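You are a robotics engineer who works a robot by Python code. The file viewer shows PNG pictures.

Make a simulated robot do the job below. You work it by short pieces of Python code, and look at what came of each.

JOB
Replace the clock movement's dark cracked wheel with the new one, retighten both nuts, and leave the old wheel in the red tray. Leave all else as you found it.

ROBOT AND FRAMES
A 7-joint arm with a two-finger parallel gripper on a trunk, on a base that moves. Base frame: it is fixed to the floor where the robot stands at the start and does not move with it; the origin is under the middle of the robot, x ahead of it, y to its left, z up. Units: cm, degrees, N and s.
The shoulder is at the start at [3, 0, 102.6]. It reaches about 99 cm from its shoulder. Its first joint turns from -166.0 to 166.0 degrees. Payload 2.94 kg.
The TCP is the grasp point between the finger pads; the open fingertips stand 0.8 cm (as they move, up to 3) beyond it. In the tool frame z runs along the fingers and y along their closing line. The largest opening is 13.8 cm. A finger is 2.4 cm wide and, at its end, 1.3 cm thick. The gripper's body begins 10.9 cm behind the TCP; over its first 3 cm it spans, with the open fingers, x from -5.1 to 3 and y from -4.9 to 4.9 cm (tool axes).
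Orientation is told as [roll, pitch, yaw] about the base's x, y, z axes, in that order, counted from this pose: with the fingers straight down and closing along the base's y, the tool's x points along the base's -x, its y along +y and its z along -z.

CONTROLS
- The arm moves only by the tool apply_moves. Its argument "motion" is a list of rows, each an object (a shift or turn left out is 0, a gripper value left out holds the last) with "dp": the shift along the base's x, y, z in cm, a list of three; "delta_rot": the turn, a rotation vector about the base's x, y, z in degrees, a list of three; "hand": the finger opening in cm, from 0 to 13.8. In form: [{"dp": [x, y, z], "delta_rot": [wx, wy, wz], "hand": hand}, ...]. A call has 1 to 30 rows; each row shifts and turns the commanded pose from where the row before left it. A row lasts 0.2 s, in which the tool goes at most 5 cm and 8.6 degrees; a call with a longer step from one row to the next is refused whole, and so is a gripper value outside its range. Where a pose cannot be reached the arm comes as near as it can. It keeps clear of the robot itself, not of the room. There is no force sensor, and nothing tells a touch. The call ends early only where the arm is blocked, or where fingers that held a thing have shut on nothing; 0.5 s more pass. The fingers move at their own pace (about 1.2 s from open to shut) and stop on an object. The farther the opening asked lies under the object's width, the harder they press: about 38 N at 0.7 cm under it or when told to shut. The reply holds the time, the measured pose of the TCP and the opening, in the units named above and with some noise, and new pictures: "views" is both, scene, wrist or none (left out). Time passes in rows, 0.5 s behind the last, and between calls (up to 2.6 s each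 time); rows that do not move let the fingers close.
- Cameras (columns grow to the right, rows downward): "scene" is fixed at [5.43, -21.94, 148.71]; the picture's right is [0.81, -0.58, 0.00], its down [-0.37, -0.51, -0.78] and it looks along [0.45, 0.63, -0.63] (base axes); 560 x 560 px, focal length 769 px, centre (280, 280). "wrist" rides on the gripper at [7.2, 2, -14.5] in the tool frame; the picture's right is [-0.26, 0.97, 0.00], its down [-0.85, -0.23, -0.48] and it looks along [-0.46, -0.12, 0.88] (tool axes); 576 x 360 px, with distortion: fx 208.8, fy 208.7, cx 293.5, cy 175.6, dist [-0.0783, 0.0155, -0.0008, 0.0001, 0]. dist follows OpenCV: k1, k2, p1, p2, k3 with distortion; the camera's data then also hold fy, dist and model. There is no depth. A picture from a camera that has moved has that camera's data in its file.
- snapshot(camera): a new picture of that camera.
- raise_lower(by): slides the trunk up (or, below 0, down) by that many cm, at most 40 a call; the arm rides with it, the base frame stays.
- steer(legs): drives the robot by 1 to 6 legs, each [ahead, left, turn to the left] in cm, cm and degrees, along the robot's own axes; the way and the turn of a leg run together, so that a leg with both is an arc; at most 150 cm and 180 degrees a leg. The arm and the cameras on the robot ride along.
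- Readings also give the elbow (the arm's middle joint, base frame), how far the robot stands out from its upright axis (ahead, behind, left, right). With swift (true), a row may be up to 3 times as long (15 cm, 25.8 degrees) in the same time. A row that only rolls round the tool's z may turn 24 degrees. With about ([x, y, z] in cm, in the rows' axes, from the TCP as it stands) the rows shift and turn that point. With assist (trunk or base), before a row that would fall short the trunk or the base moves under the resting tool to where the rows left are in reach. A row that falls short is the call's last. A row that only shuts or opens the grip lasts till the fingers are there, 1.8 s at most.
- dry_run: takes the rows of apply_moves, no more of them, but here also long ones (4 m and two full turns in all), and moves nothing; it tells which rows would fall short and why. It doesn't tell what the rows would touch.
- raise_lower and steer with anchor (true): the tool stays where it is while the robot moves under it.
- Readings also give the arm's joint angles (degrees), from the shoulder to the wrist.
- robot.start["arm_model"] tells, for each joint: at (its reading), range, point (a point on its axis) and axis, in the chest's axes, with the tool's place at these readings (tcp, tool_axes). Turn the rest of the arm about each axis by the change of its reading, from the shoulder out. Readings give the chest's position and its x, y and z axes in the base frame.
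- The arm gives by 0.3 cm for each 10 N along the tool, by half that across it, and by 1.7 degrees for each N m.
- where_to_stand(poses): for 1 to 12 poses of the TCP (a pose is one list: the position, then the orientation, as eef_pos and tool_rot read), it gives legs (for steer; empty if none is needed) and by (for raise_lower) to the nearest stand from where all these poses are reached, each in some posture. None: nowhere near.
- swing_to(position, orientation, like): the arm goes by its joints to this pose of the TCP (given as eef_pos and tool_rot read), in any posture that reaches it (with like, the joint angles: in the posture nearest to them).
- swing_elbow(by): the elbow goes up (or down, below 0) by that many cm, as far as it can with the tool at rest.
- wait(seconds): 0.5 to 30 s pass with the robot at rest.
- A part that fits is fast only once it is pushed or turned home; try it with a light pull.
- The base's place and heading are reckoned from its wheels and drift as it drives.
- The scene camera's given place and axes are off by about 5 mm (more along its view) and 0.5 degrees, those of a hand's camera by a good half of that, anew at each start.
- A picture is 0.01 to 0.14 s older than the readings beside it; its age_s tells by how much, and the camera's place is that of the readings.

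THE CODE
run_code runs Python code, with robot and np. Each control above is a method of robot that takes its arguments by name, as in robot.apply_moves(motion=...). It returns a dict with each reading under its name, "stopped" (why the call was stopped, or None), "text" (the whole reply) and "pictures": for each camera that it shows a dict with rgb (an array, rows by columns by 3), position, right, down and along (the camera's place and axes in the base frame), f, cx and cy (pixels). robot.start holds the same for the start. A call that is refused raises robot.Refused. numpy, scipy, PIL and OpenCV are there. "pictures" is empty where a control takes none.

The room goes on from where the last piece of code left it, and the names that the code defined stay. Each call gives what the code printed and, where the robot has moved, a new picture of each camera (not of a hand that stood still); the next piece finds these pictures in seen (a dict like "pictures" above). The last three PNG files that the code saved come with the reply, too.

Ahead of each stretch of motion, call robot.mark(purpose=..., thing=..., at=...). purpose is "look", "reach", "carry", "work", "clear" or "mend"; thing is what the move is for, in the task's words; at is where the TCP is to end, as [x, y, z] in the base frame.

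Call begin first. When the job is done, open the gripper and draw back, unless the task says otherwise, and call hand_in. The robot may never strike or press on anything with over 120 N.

Request:
begin()

```text
The code runs in /workdir/runs/start0.
clock: 0.0
eef_pos: [25.55, 38.88, 102.47]
tool_rot: [0.0, 0.1, -0.1]
width: 13.78
joint angles: [-36.8, 13.0, 27.3, 96.2, -6.2, 72.4, 65.4]
elbow: [10.96, 7.82, 137.25]
trunk travel left (down, up): [-24.6, 20.7]
robot x, y, heading: [0.04, -0.2, 0.0]
stands out: [30.6, 28.3, 48.3, 28.3]
chest position: [0.04, 0.05, 102.64]
chest axes: [[1.0, 0.0, 0.0], [0.0, 1.0, 0.0], [0.0, 0.0, 1.0]]
at 0 s; pictures: scene, wrist
```

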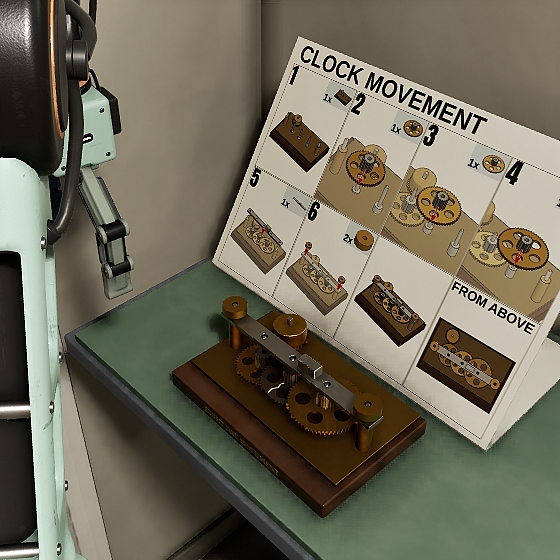

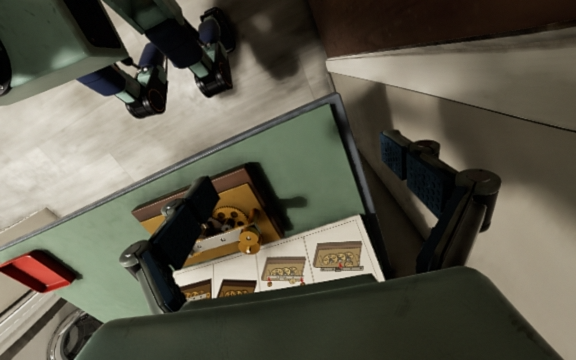

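```python
from PIL import Image
import json
s=robot.start
for k,v in s.items():
    if k!='pictures': print(k, v)
for c,p in s['pictures'].items():
    print(c,{k:(v if k!='rgb' else v.shape) for k,v in p.items()})
sc=s['pictures']['scene']['rgb']
Image.fromarray(sc).crop((160,270,440,530)).resize((1120,1040),Image.LANCZOS).save('a.png')
Image.fromarray(sc).crop((200,30,560,450)).resize((1080,1260),Image.LANCZOS).save('b.png')
Image.fromarray(s['pictures']['wrist']['rgb']).resize((1440,900),Image.LANCZOS).save('c.png')
```

```text
stopped None
text clock: 0.0
eef_pos: [25.55, 38.88, 102.47]
tool_rot: [0.0, 0.1, -0.1]
width: 13.78
joint angles: [-36.8, 13.0, 27.3, 96.2, -6.2, 72.4, 65.4]
elbow: [10.96, 7.82, 137.25]
trunk travel left (down, up): [-24.6, 20.7]
robot x, y, heading: [0.04, -0.2, 0.0]
stands out: [30.6, 28.3, 48.3, 28.3]
chest position: [0.04, 0.05, 102.64]
chest axes: [[1.0, 0.0, 0.0], [0.0, 1.0, 0.0], [0.0, 0.0, 1.0]]
clock 0.0
eef_pos [25.55, 38.88, 102.47]
tool_rot [0.0, 0.1, -0.1]
width 13.78
joint angles [-36.8, 13.0, 27.3, 96.2, -6.2, 72.4, 65.4]
elbow [10.96, 7.82, 137.25]
trunk travel left (down, up) [-24.6, 20.7]
robot x, y, heading [0.04, -0.2, 0.0]
stands out [30.6, 28.3, 48.3, 28.3]
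chest position [0.04, 0.05, 102.64]
chest axes [[1.0, 0.0, 0.0], [0.0, 1.0, 0.0], [0.0, 0.0, 1.0]]
arm_model {'at': [-36.83, 12.96, 27.33, 96.17, -6.2, 72.38, 65.44], 'range': [[-164.0, 164.0], [-84.0, 118.0], [-147.0, 147.0], [2.0, 147.0], [-164.0, 164.0], [-115.0, 115.0], [-172.0, 172.0]], 'point': [[3.0, 0.0, -14.0], [3.0, 0.0, 0.0], [4.94, 1.45, 10.52], [10.89, 7.87, 34.4], [16.09, 18.36, 34.25], [25.52, 38.99, 27.04], [25.52, 38.99, 20.04]], 'axis': [[0.0, 0.0, -1.0], [-0.5994, 0.8005, 0.0], [0.1796, 0.1345, 0.9745], [-0.8906, 0.443, 0.103], [0.3961, 0.8668, -0.3028], [-0.9095, 0.4157, 0.0001], [-0.0001, 0.0, -1.0]], 'slides': [False, False, False, False, False, False, False], 'tcp': [25.52, 38.99, -0.16], 'tool_axes': [[-1.0, 0.0, 0.0001], [0.0, 1.0, 0.0], [-0.0001, 0.0, -1.0]]}
scene {'position': array([  5.43, -21.94, 148.71]), 'right': array([ 0.8117, -0.584 ,  0.    ]), 'down': array([-0.3685, -0.5122, -0.7758]), 'along': array([ 0.4531,  0.6297, -0.631 ]), 'f': 769.3, 'cx': 280.0, 'cy': 280.0, 'age_s': 0.11, 'rgb': (560, 560, 3)}
wrist {'position': array([ 18.31,  40.99, 116.9 ]), 'right': array([2.614e-01, 9.653e-01, 9.000e-04]), 'down': array([ 0.8486, -0.2302,  0.4763]), 'along': array([ 0.46  , -0.1238, -0.8792]), 'f': 208.8, 'cx': 293.5, 'cy': 175.6, 'fy': 208.7, 'dist': array([-0.0783,  0.0155, -0.0008,  0.0001,  0.    ]), 'model': 'radial', 'age_s': 0.11, 'rgb': (360, 576, 3)}
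at 0 s; pictures: a.png, b.png, c.png
```

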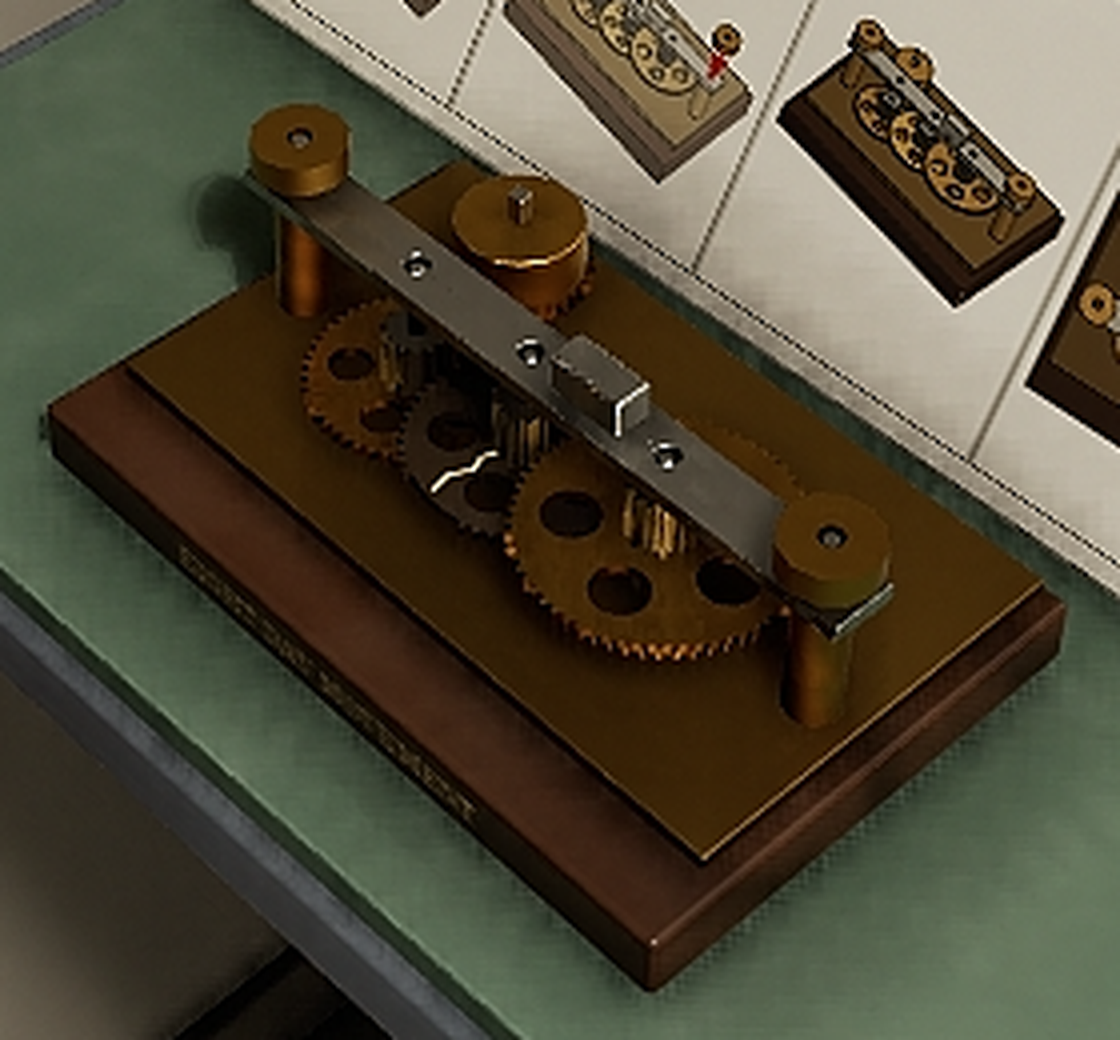

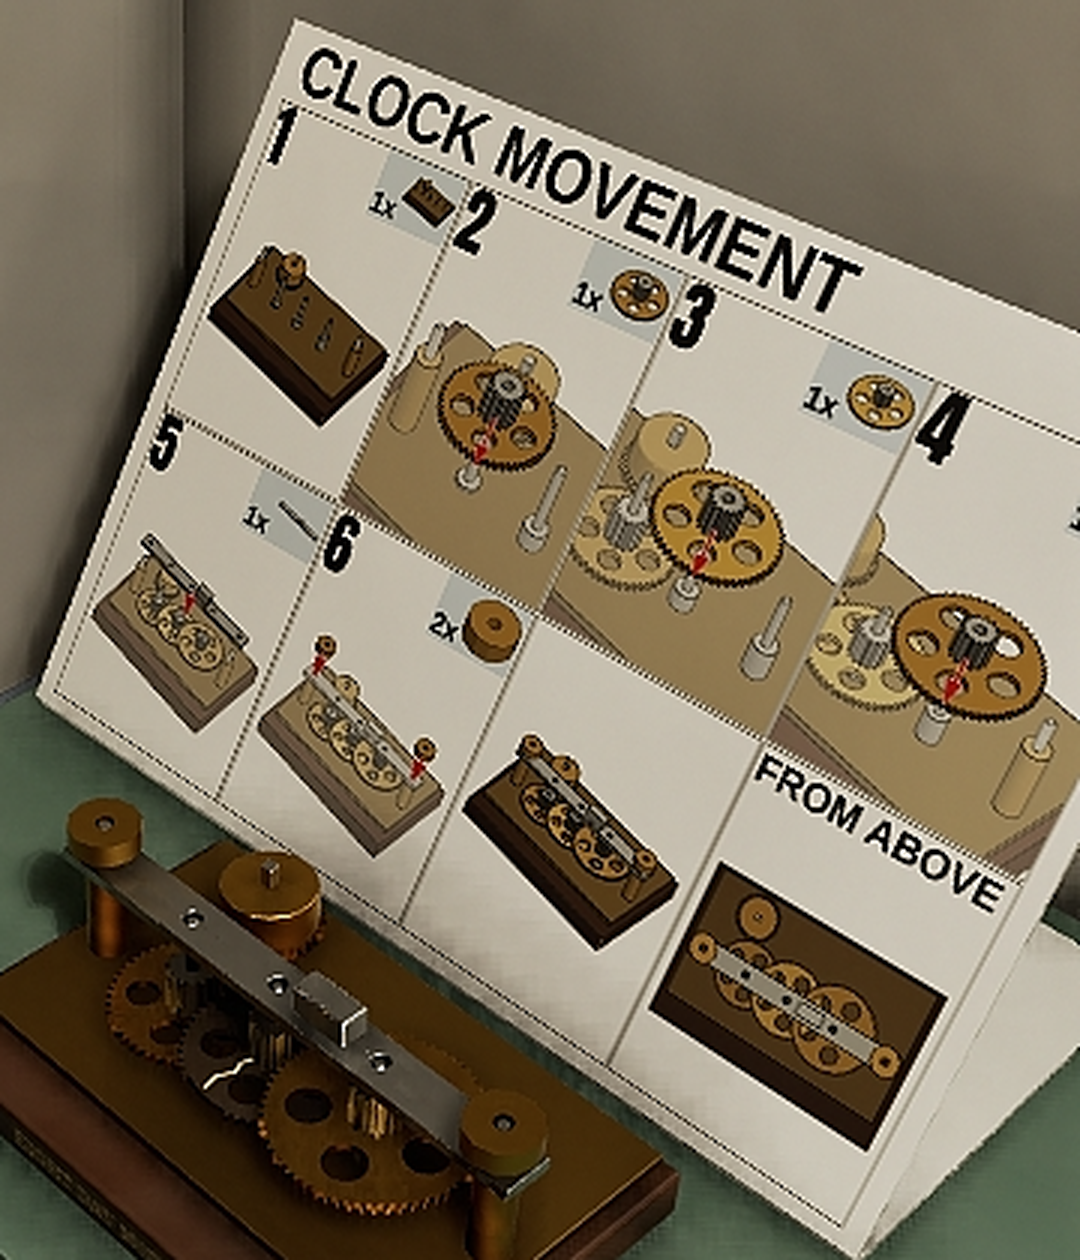

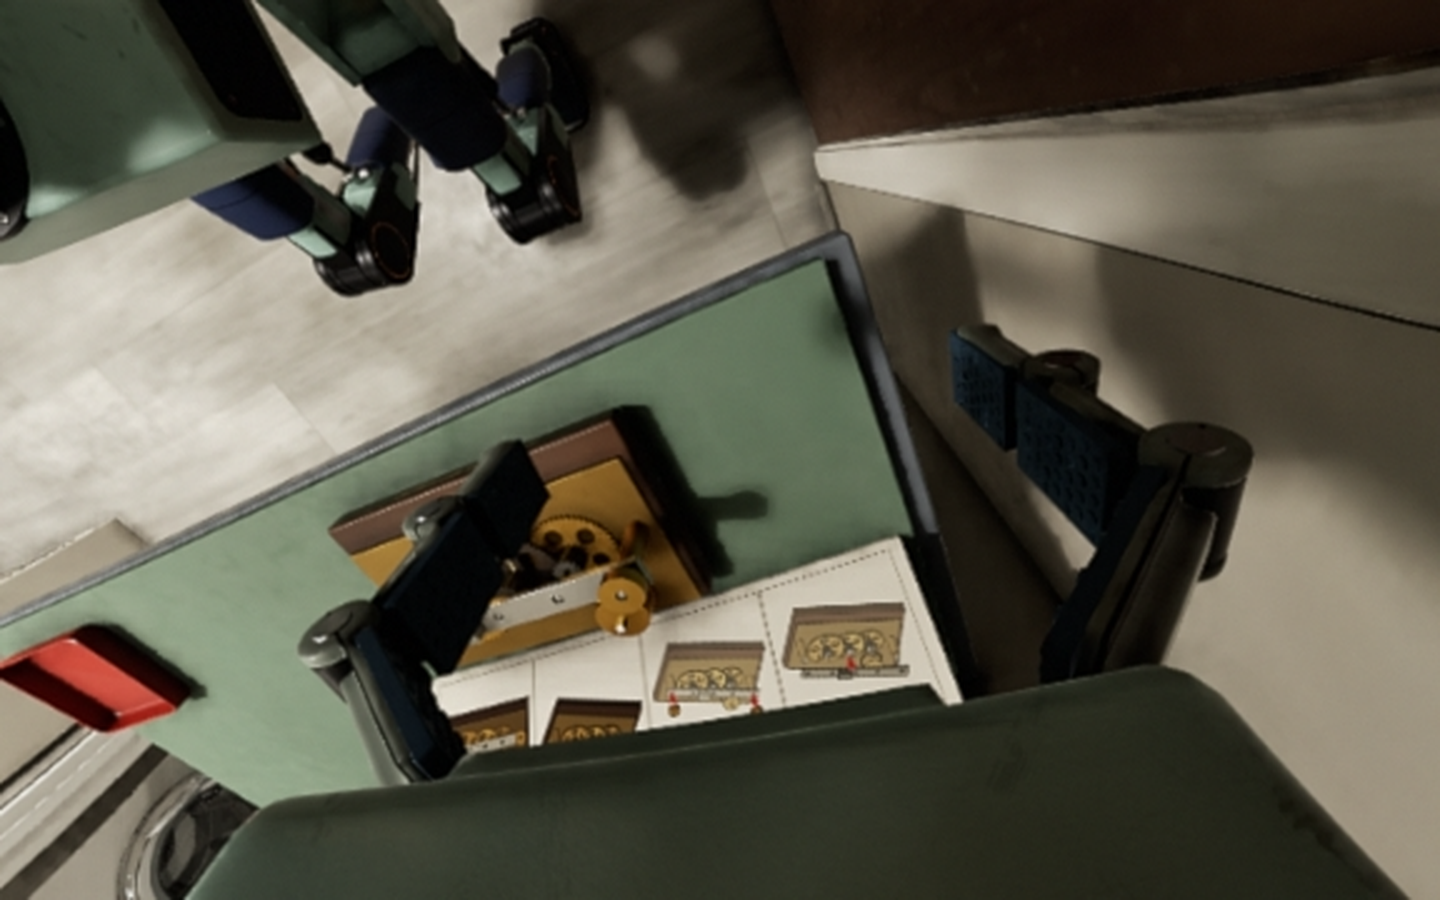

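```python
import cv2
from scipy.spatial.transform import Rotation as Rot
from scipy.optimize import least_squares
def Kd(p):
    K=np.array([[p['f'],0,p['cx']],[0,p.get('fy',p['f']),p['cy']],[0,0,1.]])
    return K,np.array(p.get('dist',np.zeros(5)),float)
def Rc(p): return np.array([p['right'],p['down'],p['along']],float)
def ray(p,uv):
    K,d=Kd(p)
    n=cv2.undistortPointsIter(np.array([[uv]],float),K,d,None,None,(3,100,1e-9))[0,0]
    v=Rc(p).T@np.array([n[0],n[1],1.]); return np.array(p['position'],float),v/np.linalg.norm(v)
def onz(p,uv,z):
    o,v=ray(p,uv); return o+v*(z-o[2])/v[2]
def proj(p,X):
    K,d=Kd(p); X=np.atleast_2d(np.array(X,float))
    c=(X-np.array(p['position']))@Rc(p).T
    return cv2.projectPoints(c,np.zeros(3),np.zeros(3),K,d)[0][:,0]
def tri(obs):
    A=np.zeros((3,3));b=np.zeros(3);rs=[]
    for p,uv in obs:
        o,v=ray(p,uv);M=np.eye(3)-np.outer(v,v);A+=M;b+=M@o;rs.append((o,M))
    X=np.linalg.solve(A,b); return X,[round(float(np.linalg.norm(M@(X-o))),2) for o,M in rs]
def crop(p,box,sc,name,gain=1.0,gamma=1.0):
    a=p['rgb'] if isinstance(p,dict) else p
    a=(np.clip((a/255.)**gamma*gain,0,1)*255).astype(np.uint8)
    Image.fromarray(a).crop(box).resize((int((box[2]-box[0])*sc),int((box[3]-box[1])*sc)),Image.BICUBIC).save(name)
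np.set_printoptions(precision=2,suppress=True)
S0=s['pictures']['scene'];W0=s['pictures']['wrist']
def A(x,y): return (160+x/4-.5,270+y/4-.5)
def C(x,y): return (x/2.5-.5,y/2.5-.5)
for n,a,c in [('base FL',A(50,411),C(612,418)),('base FR',A(653,943),C(329,530)),('plate FL',A(126,362),C(620,457)),('nutL',A(299,138),C(621,596)),('piv1',A(417,265),C(558,599)),('piv2',A(530,353),C(499,617)),('table corner',(76,337),C(824,260))]:
    print(n,*tri([(S0,a),(W0,c)]))
```

```text
base FL [29.23 30.74 90.01] [0.1, 0.1]
base FR [32.    8.62 90.02] [0.12, 0.12]
plate FL [31.47 30.52 90.69] [0.11, 0.11]
nutL [36.69 29.69 96.48] [0.08, 0.08]
piv1 [37.28 25.22 95.07] [0.08, 0.08]
piv2 [37.77 21.04 95.07] [0.06, 0.06]
table corner [24.17 44.45 87.49] [0.01, 0.01]
at 0 s; pictures: none, as the robot has not moved
```

```python
def ortho(p,z,xr,yr,res,name=None,grid=5,gain=1.0,gamma=1.0):
    xs=np.arange(xr[1],xr[0],-1/res); ys=np.arange(yr[1],yr[0],-1/res)
    Y,X=np.meshgrid(ys,xs); P=np.stack([X.ravel(),Y.ravel(),np.full(X.size,z)],1)
    c=(P-p['position'])@Rc(p).T
    uv=proj(p,P).astype(np.float32); uv[(c[:,2]<=0)|(np.hypot(c[:,0],c[:,1])>2.1*c[:,2])]=-10
    im=cv2.remap(p['rgb'],uv[:,0].reshape(X.shape),uv[:,1].reshape(X.shape),cv2.INTER_CUBIC)
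    im=(np.clip((im/255.)**gamma*gain,0,1)*255).astype(np.uint8)
    if grid:
        ov=im.copy()
        for x in np.arange(np.ceil(xr[0]/grid)*grid,xr[1],grid):
            r=int(round((xr[1]-x)*res)); cv2.line(ov,(0,r),(im.shape[1],r),(0,255,255),1); cv2.putText(im,'x%g'%x,(2,r-2),0,.45,(255,255,0),1);cv2.putText(ov,'x%g'%x,(2,r-2),0,.45,(255,255,0),1)
        for y in np.arange(np.ceil(yr[0]/grid)*grid,yr[1],grid):
            r=int(round((yr[1]-y)*res)); cv2.line(ov,(r,0),(r,im.shape[0]),(0,255,255),1); cv2.putText(im,'y%g'%y,(r+2,12),0,.45,(255,255,0),1);cv2.putText(ov,'y%g'%y,(r+2,12),0,.45,(255,255,0),1)
        im=cv2.addWeighted(im,.7,ov,.3,0)
    if name: Image.fromarray(im).save(name)
    return im
ortho(S0,87.7,(10,80),(-60,55),10,'a.png');ortho(W0,87.7,(10,80),(-60,55),10,'b.png')
for n,uv,z in [('nutR',A(830,537),96.5),('piv3',A(667,456),95.07),('sheet BL',(212,262),87.7),('sheet BR',(487,450),87.7),('baseFR bottom',A(653,990),87.7)]: print(n,onz(S0,uv,z))
```

```text
nutR [38.98 11.31 96.5 ]
piv3 [38.42 16.4  95.07]
sheet BL [44.25 47.08 87.7 ]
sheet BR [50.29  5.38 87.7 ]
baseFR bottom [32.41  8.88 87.7 ]
at 0 s; pictures: a.png, b.png
```

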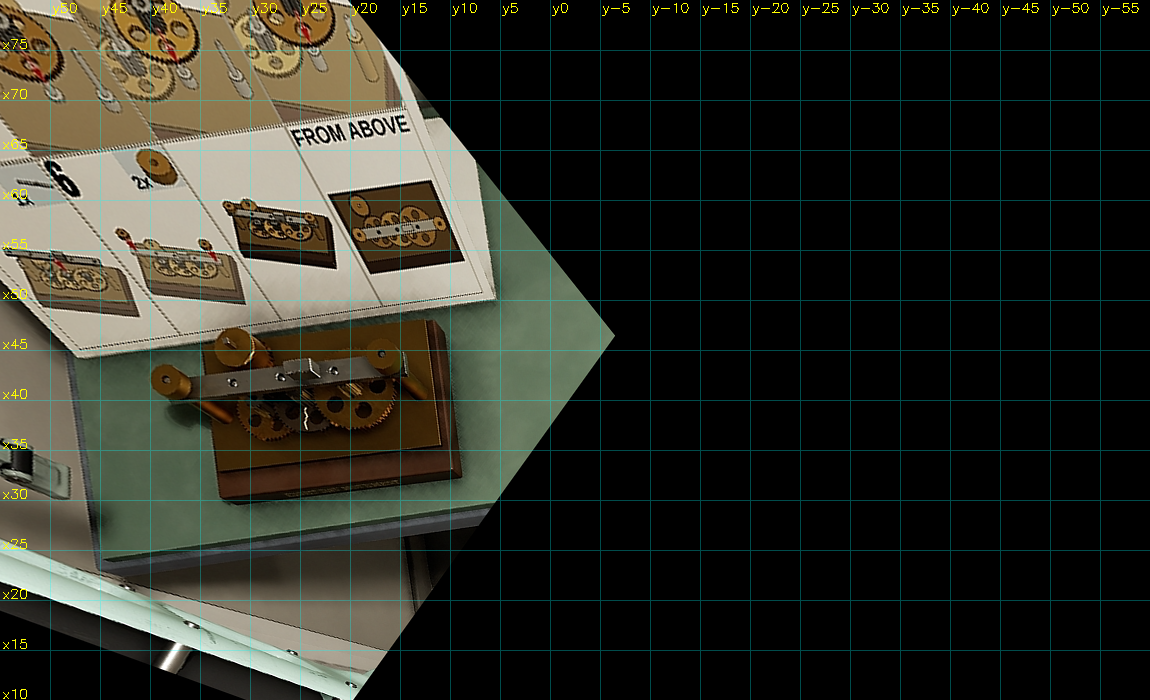

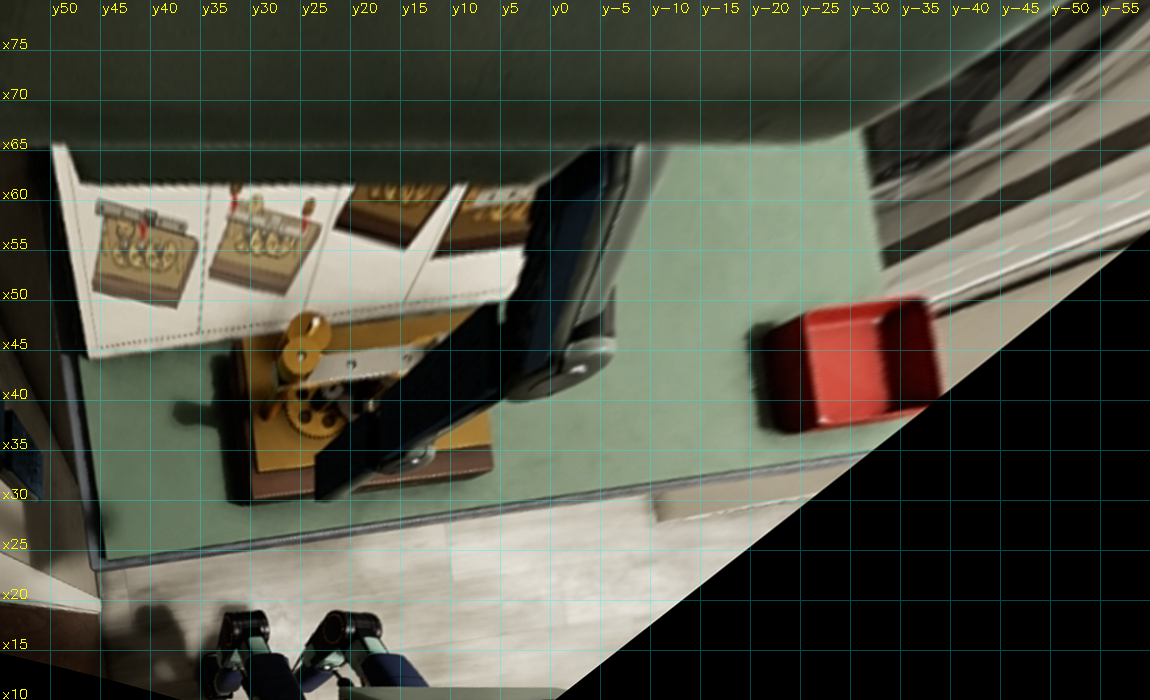

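```python
import time
t=time.time()
r=robot.snapshot(camera='scene'); print(r['text'], time.time()-t)
def avg(cam,n=6):
    ps=[robot.snapshot(camera=cam)['pictures'][cam] for _ in range(n)]
    p=dict(ps[0]); p['rgb']=np.mean([q['rgb'].astype(float) for q in ps],0).round().astype(np.uint8)
    for k in ('position','right','down','along'): p[k]=np.mean([q[k] for q in ps],0)
    p['sd']=np.std([q['position'] for q in ps],0)
    return p
S0a=avg('scene');W0a=avg('wrist');print(S0a['position'],S0a['sd'],W0a['position'],W0a['sd'])
crop(S0a,(210,285,400,460),6,'a.png',gamma=.6)
crop(W0a,(0,180,200,340),6,'b.png',gamma=.7)
print(robot.dry_run(motion=[{'dp':[11.2,-9.2,1.5],'delta_rot':[0,0,-100]},{'dp':[0,0,-5.6]},{'delta_rot':[0,0,150]},{'delta_rot':[0,0,150]}])['text'])
```

```text
taken 0.4334225654602051
[  5.43 -21.94 148.71] [0. 0. 0.] [ 18.31  40.99 116.9 ] [0. 0. 0.]
every row is in reach
at 0 s; pictures: scene, wrist, a.png, b.png
```

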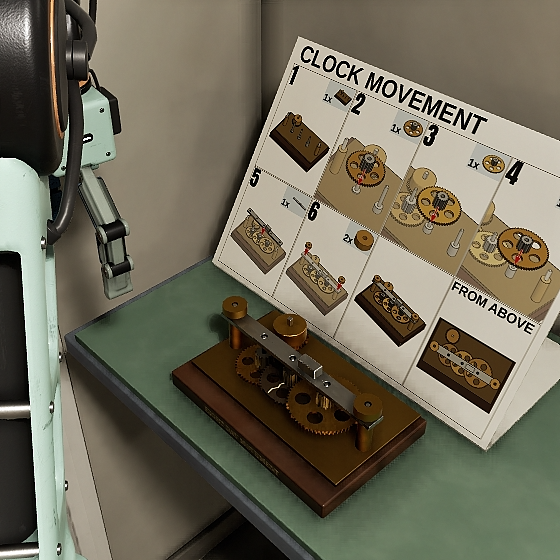

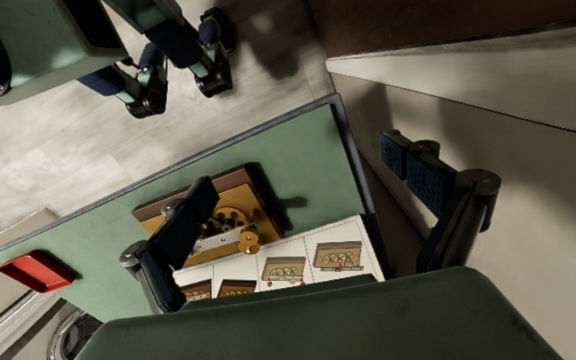

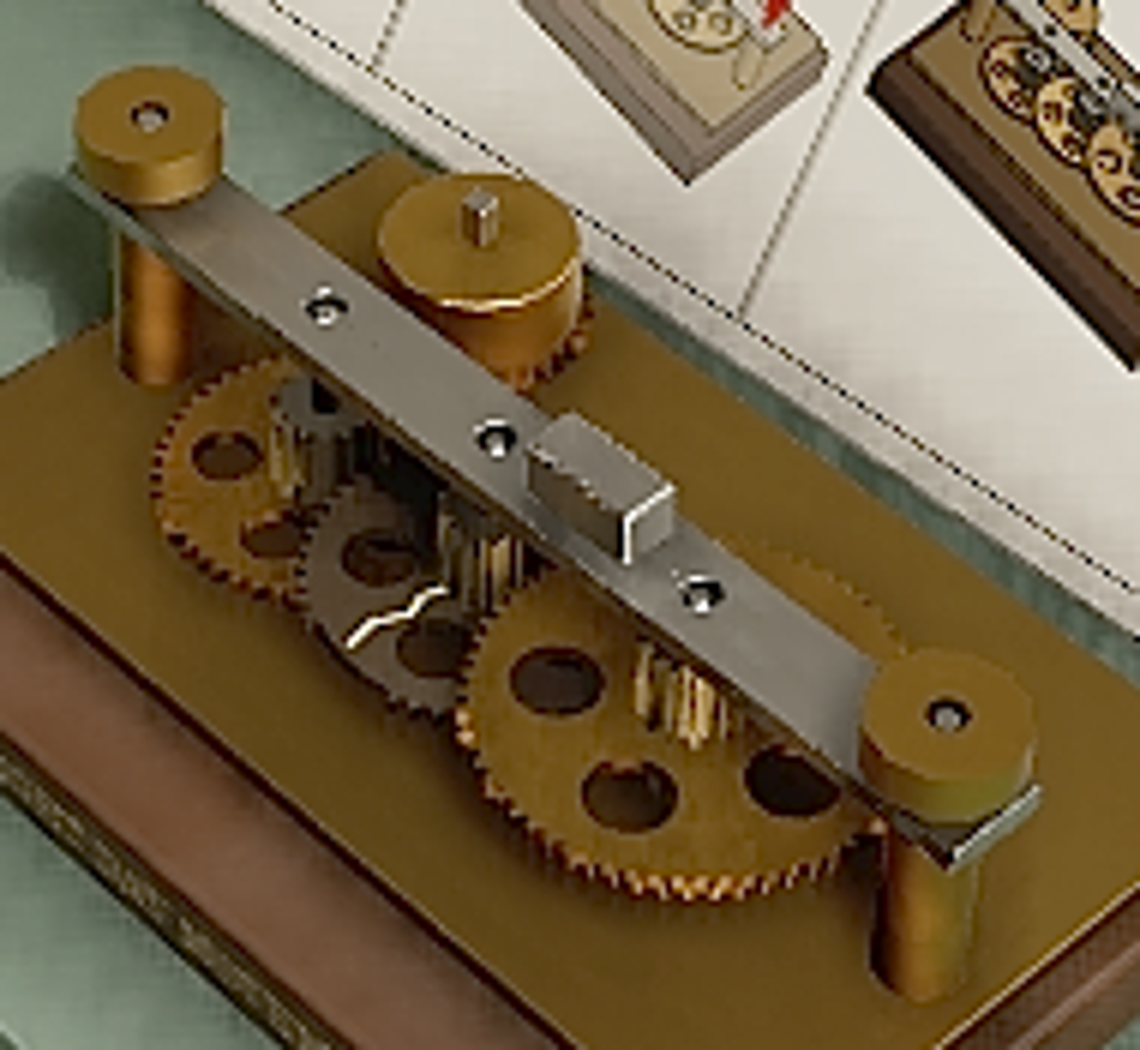

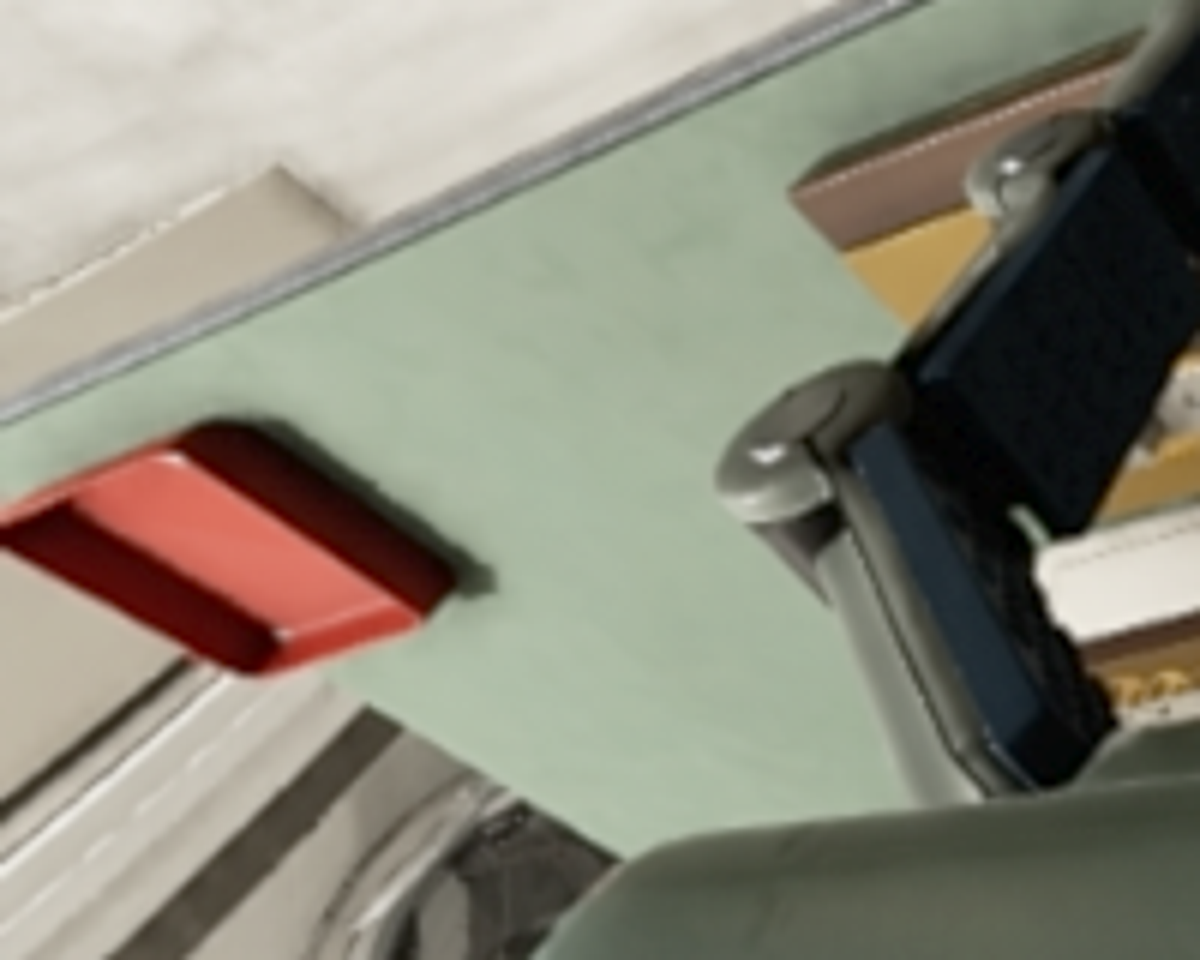

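```python
cmd={'p':np.array([25.55,38.92,102.47]),'yaw':0.0,'hand':13.8}
LOG=[];PIC={}
def show(r):
    print('t',r['clock'],'pos',r['eef_pos'],'rot',r['tool_rot'],'w',r['width'],'| cmd',cmd['p'],round(cmd['yaw'],1),'| j',r['joint angles'],'chest',r['chest position'],'stop',r['stopped'])
def seg(p0,y0,p1,y1,v=3.5,w=8.0,n=None,ease=True):
    d=np.array(p1,float)-p0;dy=y1-y0
    k=1.25 if ease else 1
    if n is None: n=max(1,int(np.ceil(k*np.linalg.norm(d)/v-1e-6)),int(np.ceil(k*abs(dy)/w-1e-6)))
    wts=np.ones(n)
    if ease and n>=4:
        t=(np.arange(n)+.5)/n; wts=np.minimum(1,np.minimum(t,1-t)/.18)
    wts/=wts.sum()
    return [{'dp':(d*a).tolist(),'delta_rot':[0,0,float(dy*a)]} for a in wts]
def send(rows,name=None,views='both'):
    global last
    for i in range(0,len(rows),30):
        ch=rows[i:i+30]
        r=robot.apply_moves(motion=ch,views=views if i+30>=len(rows) else 'none')
        for q in ch:
            cmd['p']=cmd['p']+np.array(q.get('dp',[0,0,0]));cmd['yaw']+=q.get('delta_rot',[0,0,0])[2];cmd['hand']=q.get('hand',cmd['hand'])
        last=r;LOG.append((name,cmd['p'].copy(),cmd['yaw'],r));show(r)
        if name: PIC[name]=r
        if r['stopped']: print(r['text']); raise RuntimeError('stopped')
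    return r
def path(*wps):
    p=cmd['p'].copy();y=cmd['yaw'];rows=[]
    for wp in wps:
        p1=np.array(wp.get('p',p),float);y1=wp.get('yaw',y)
        if 'p' not in wp and 'yaw' not in wp: rs=[{'hand':wp['hand']}]
        else:
            rs=seg(p,y,p1,y1,wp.get('v',4.0),wp.get('w',8.2),wp.get('n'),wp.get('ease',True))
            if 'hand' in wp: rs[0]['hand']=wp['hand']
        rows+=rs;p=p1;y=y1
    return rows
robot.mark(purpose='reach',thing='left nut',at=[36.7,29.7,98.3])
r=send(path({'p':[33,30.5,104],'yaw':-20,'hand':5}),'w1')
crop(r['pictures']['wrist'],(0,0,576,360),2.5,'a.png',gamma=.75)
```

```text
t 1.4 pos [32.93, 30.72, 103.99] rot [-0.2, 0.1, -20.0] w 4.95 | cmd [ 33.   30.5 104. ] -20.0 | j [-27.8, 8.4, 19.9, 98.4, -2.9, 73.8, 68.3] chest [0.04, 0.05, 102.64] stop None
at 1 s; pictures: scene, wrist, a.png
```

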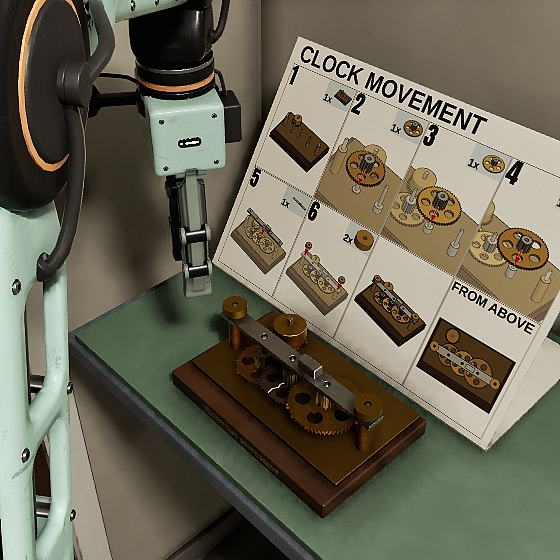

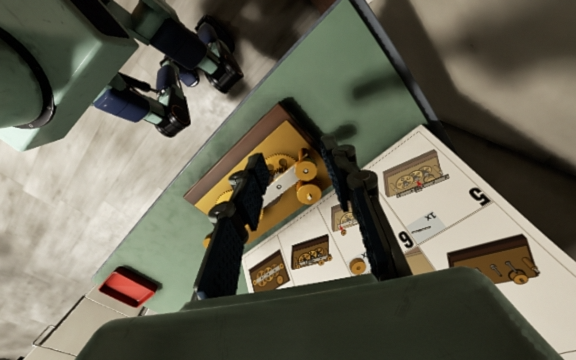

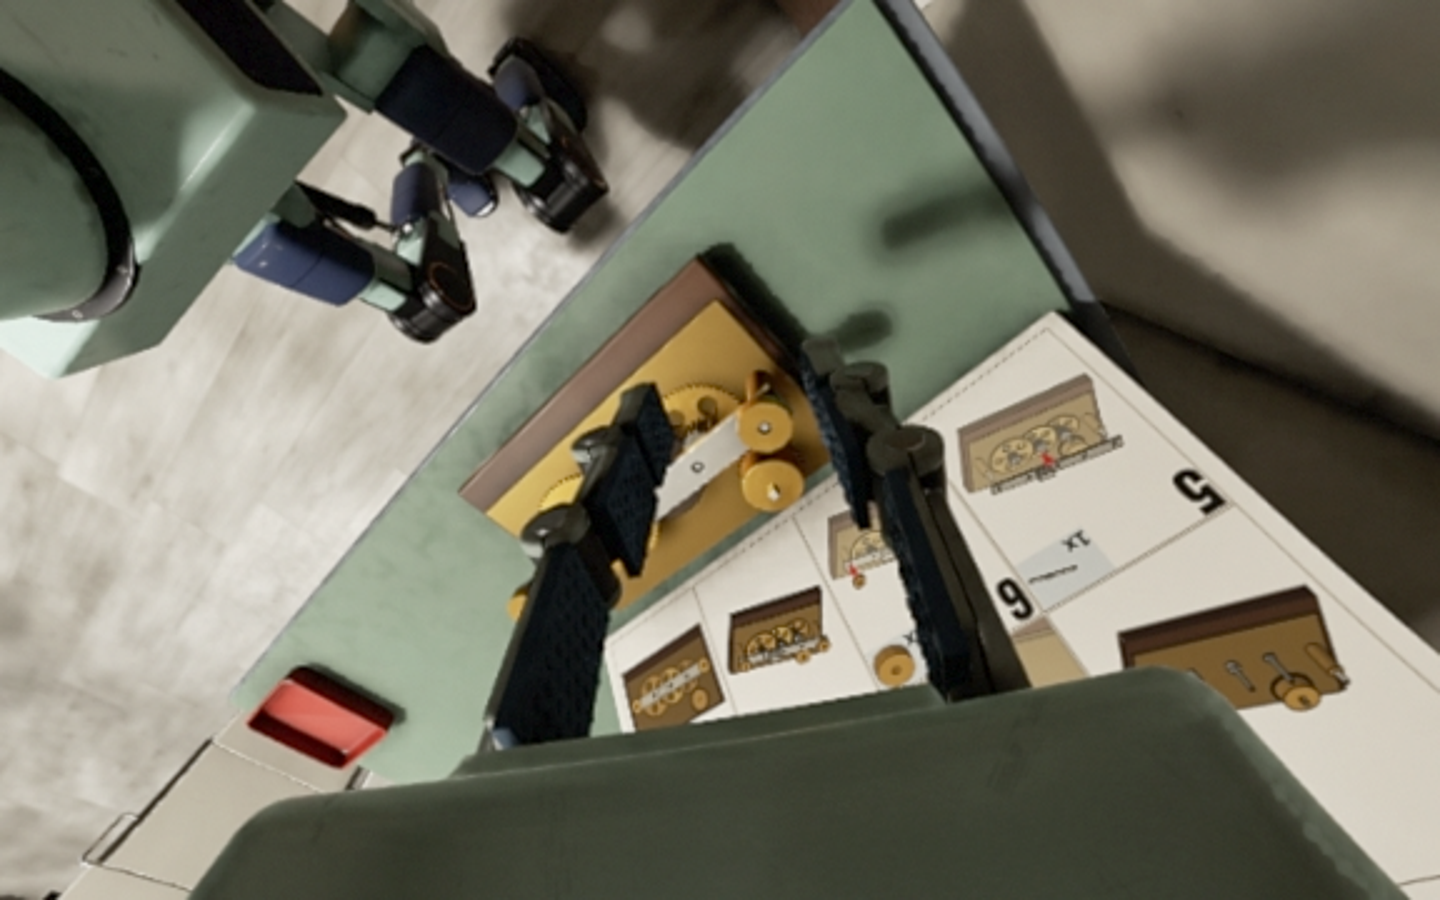

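```python
W1=avg('wrist',3);S1=avg('scene',3);print(W1['position'],r['pictures']['wrist']['position'])
r=send(path({'p':[36.7,29.7,101.3],'yaw':-110}),'w2')
W2=avg('wrist',3);S2=avg('scene',3);print(W2['position'],r['pictures']['wrist']['position'])
crop(W2,(0,0,576,360),2.5,'a.png',gamma=.75)
crop(S2,(160,220,340,400),5,'b.png',gamma=.75)
```

```text
[ 26.99  35.05 118.44] [ 26.99  35.05 118.44]
t 4.7 pos [36.54, 29.7, 101.29] rot [0.0, -0.1, -110.1] w 4.95 | cmd [ 36.7  29.7 101.3] -110.0 | j [-33.3, 12.2, 9.5, 97.7, -2.1, 70.4, 153.4] chest [0.04, 0.05, 102.64] stop None
[ 41.09  35.81 115.81] [ 41.09  35.81 115.81]
at 5 s; pictures: scene, wrist, a.png, b.png
```

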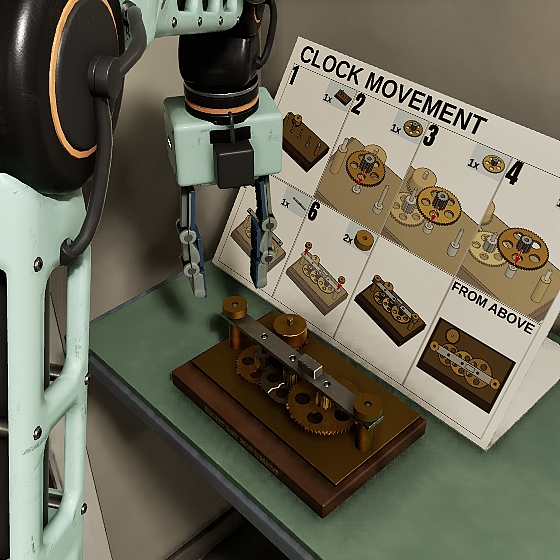

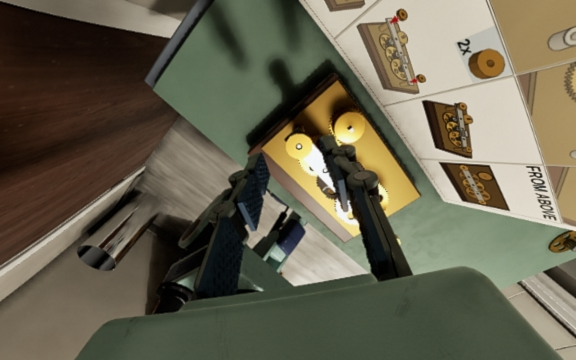

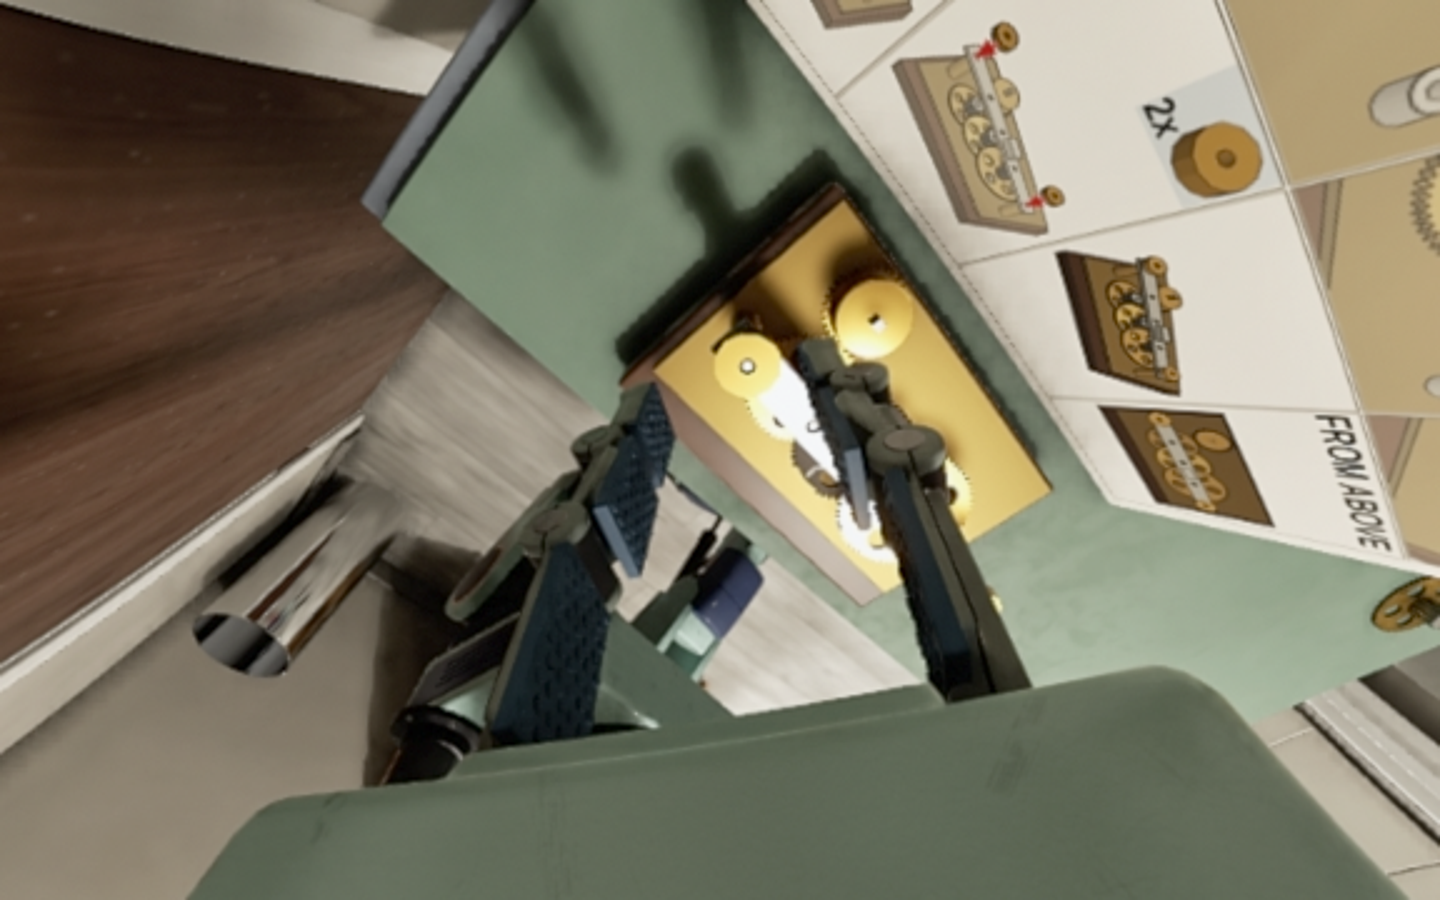

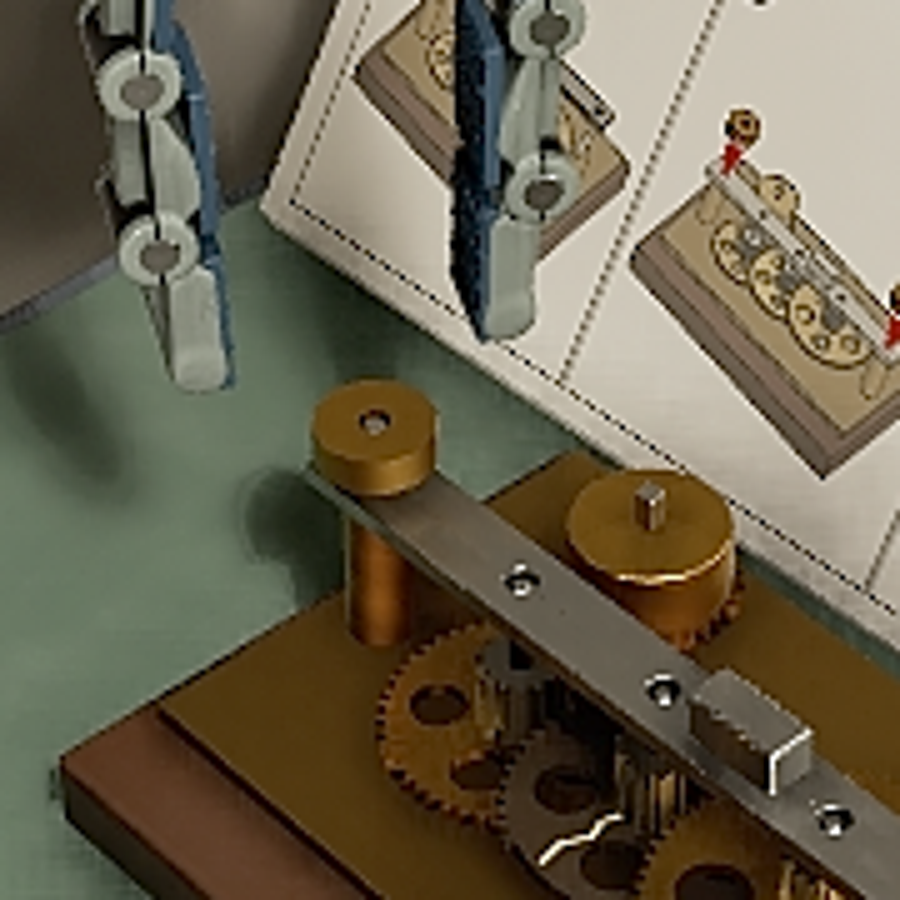

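```python
print('new wheel ~',onz(W2,(567,242),88.2))
crop(W0a,(120,150,300,270),7,'a.png',gamma=.75)
crop(W1,(175,95,345,255),7,'b.png',gamma=.85)
crop(W2,(240,65,430,250),6,'c.png',gamma=1.0)
```

```text
new wheel ~ [ 69.3  -21.67  88.2 ]
at 5 s; pictures: a.png, b.png, c.png
```

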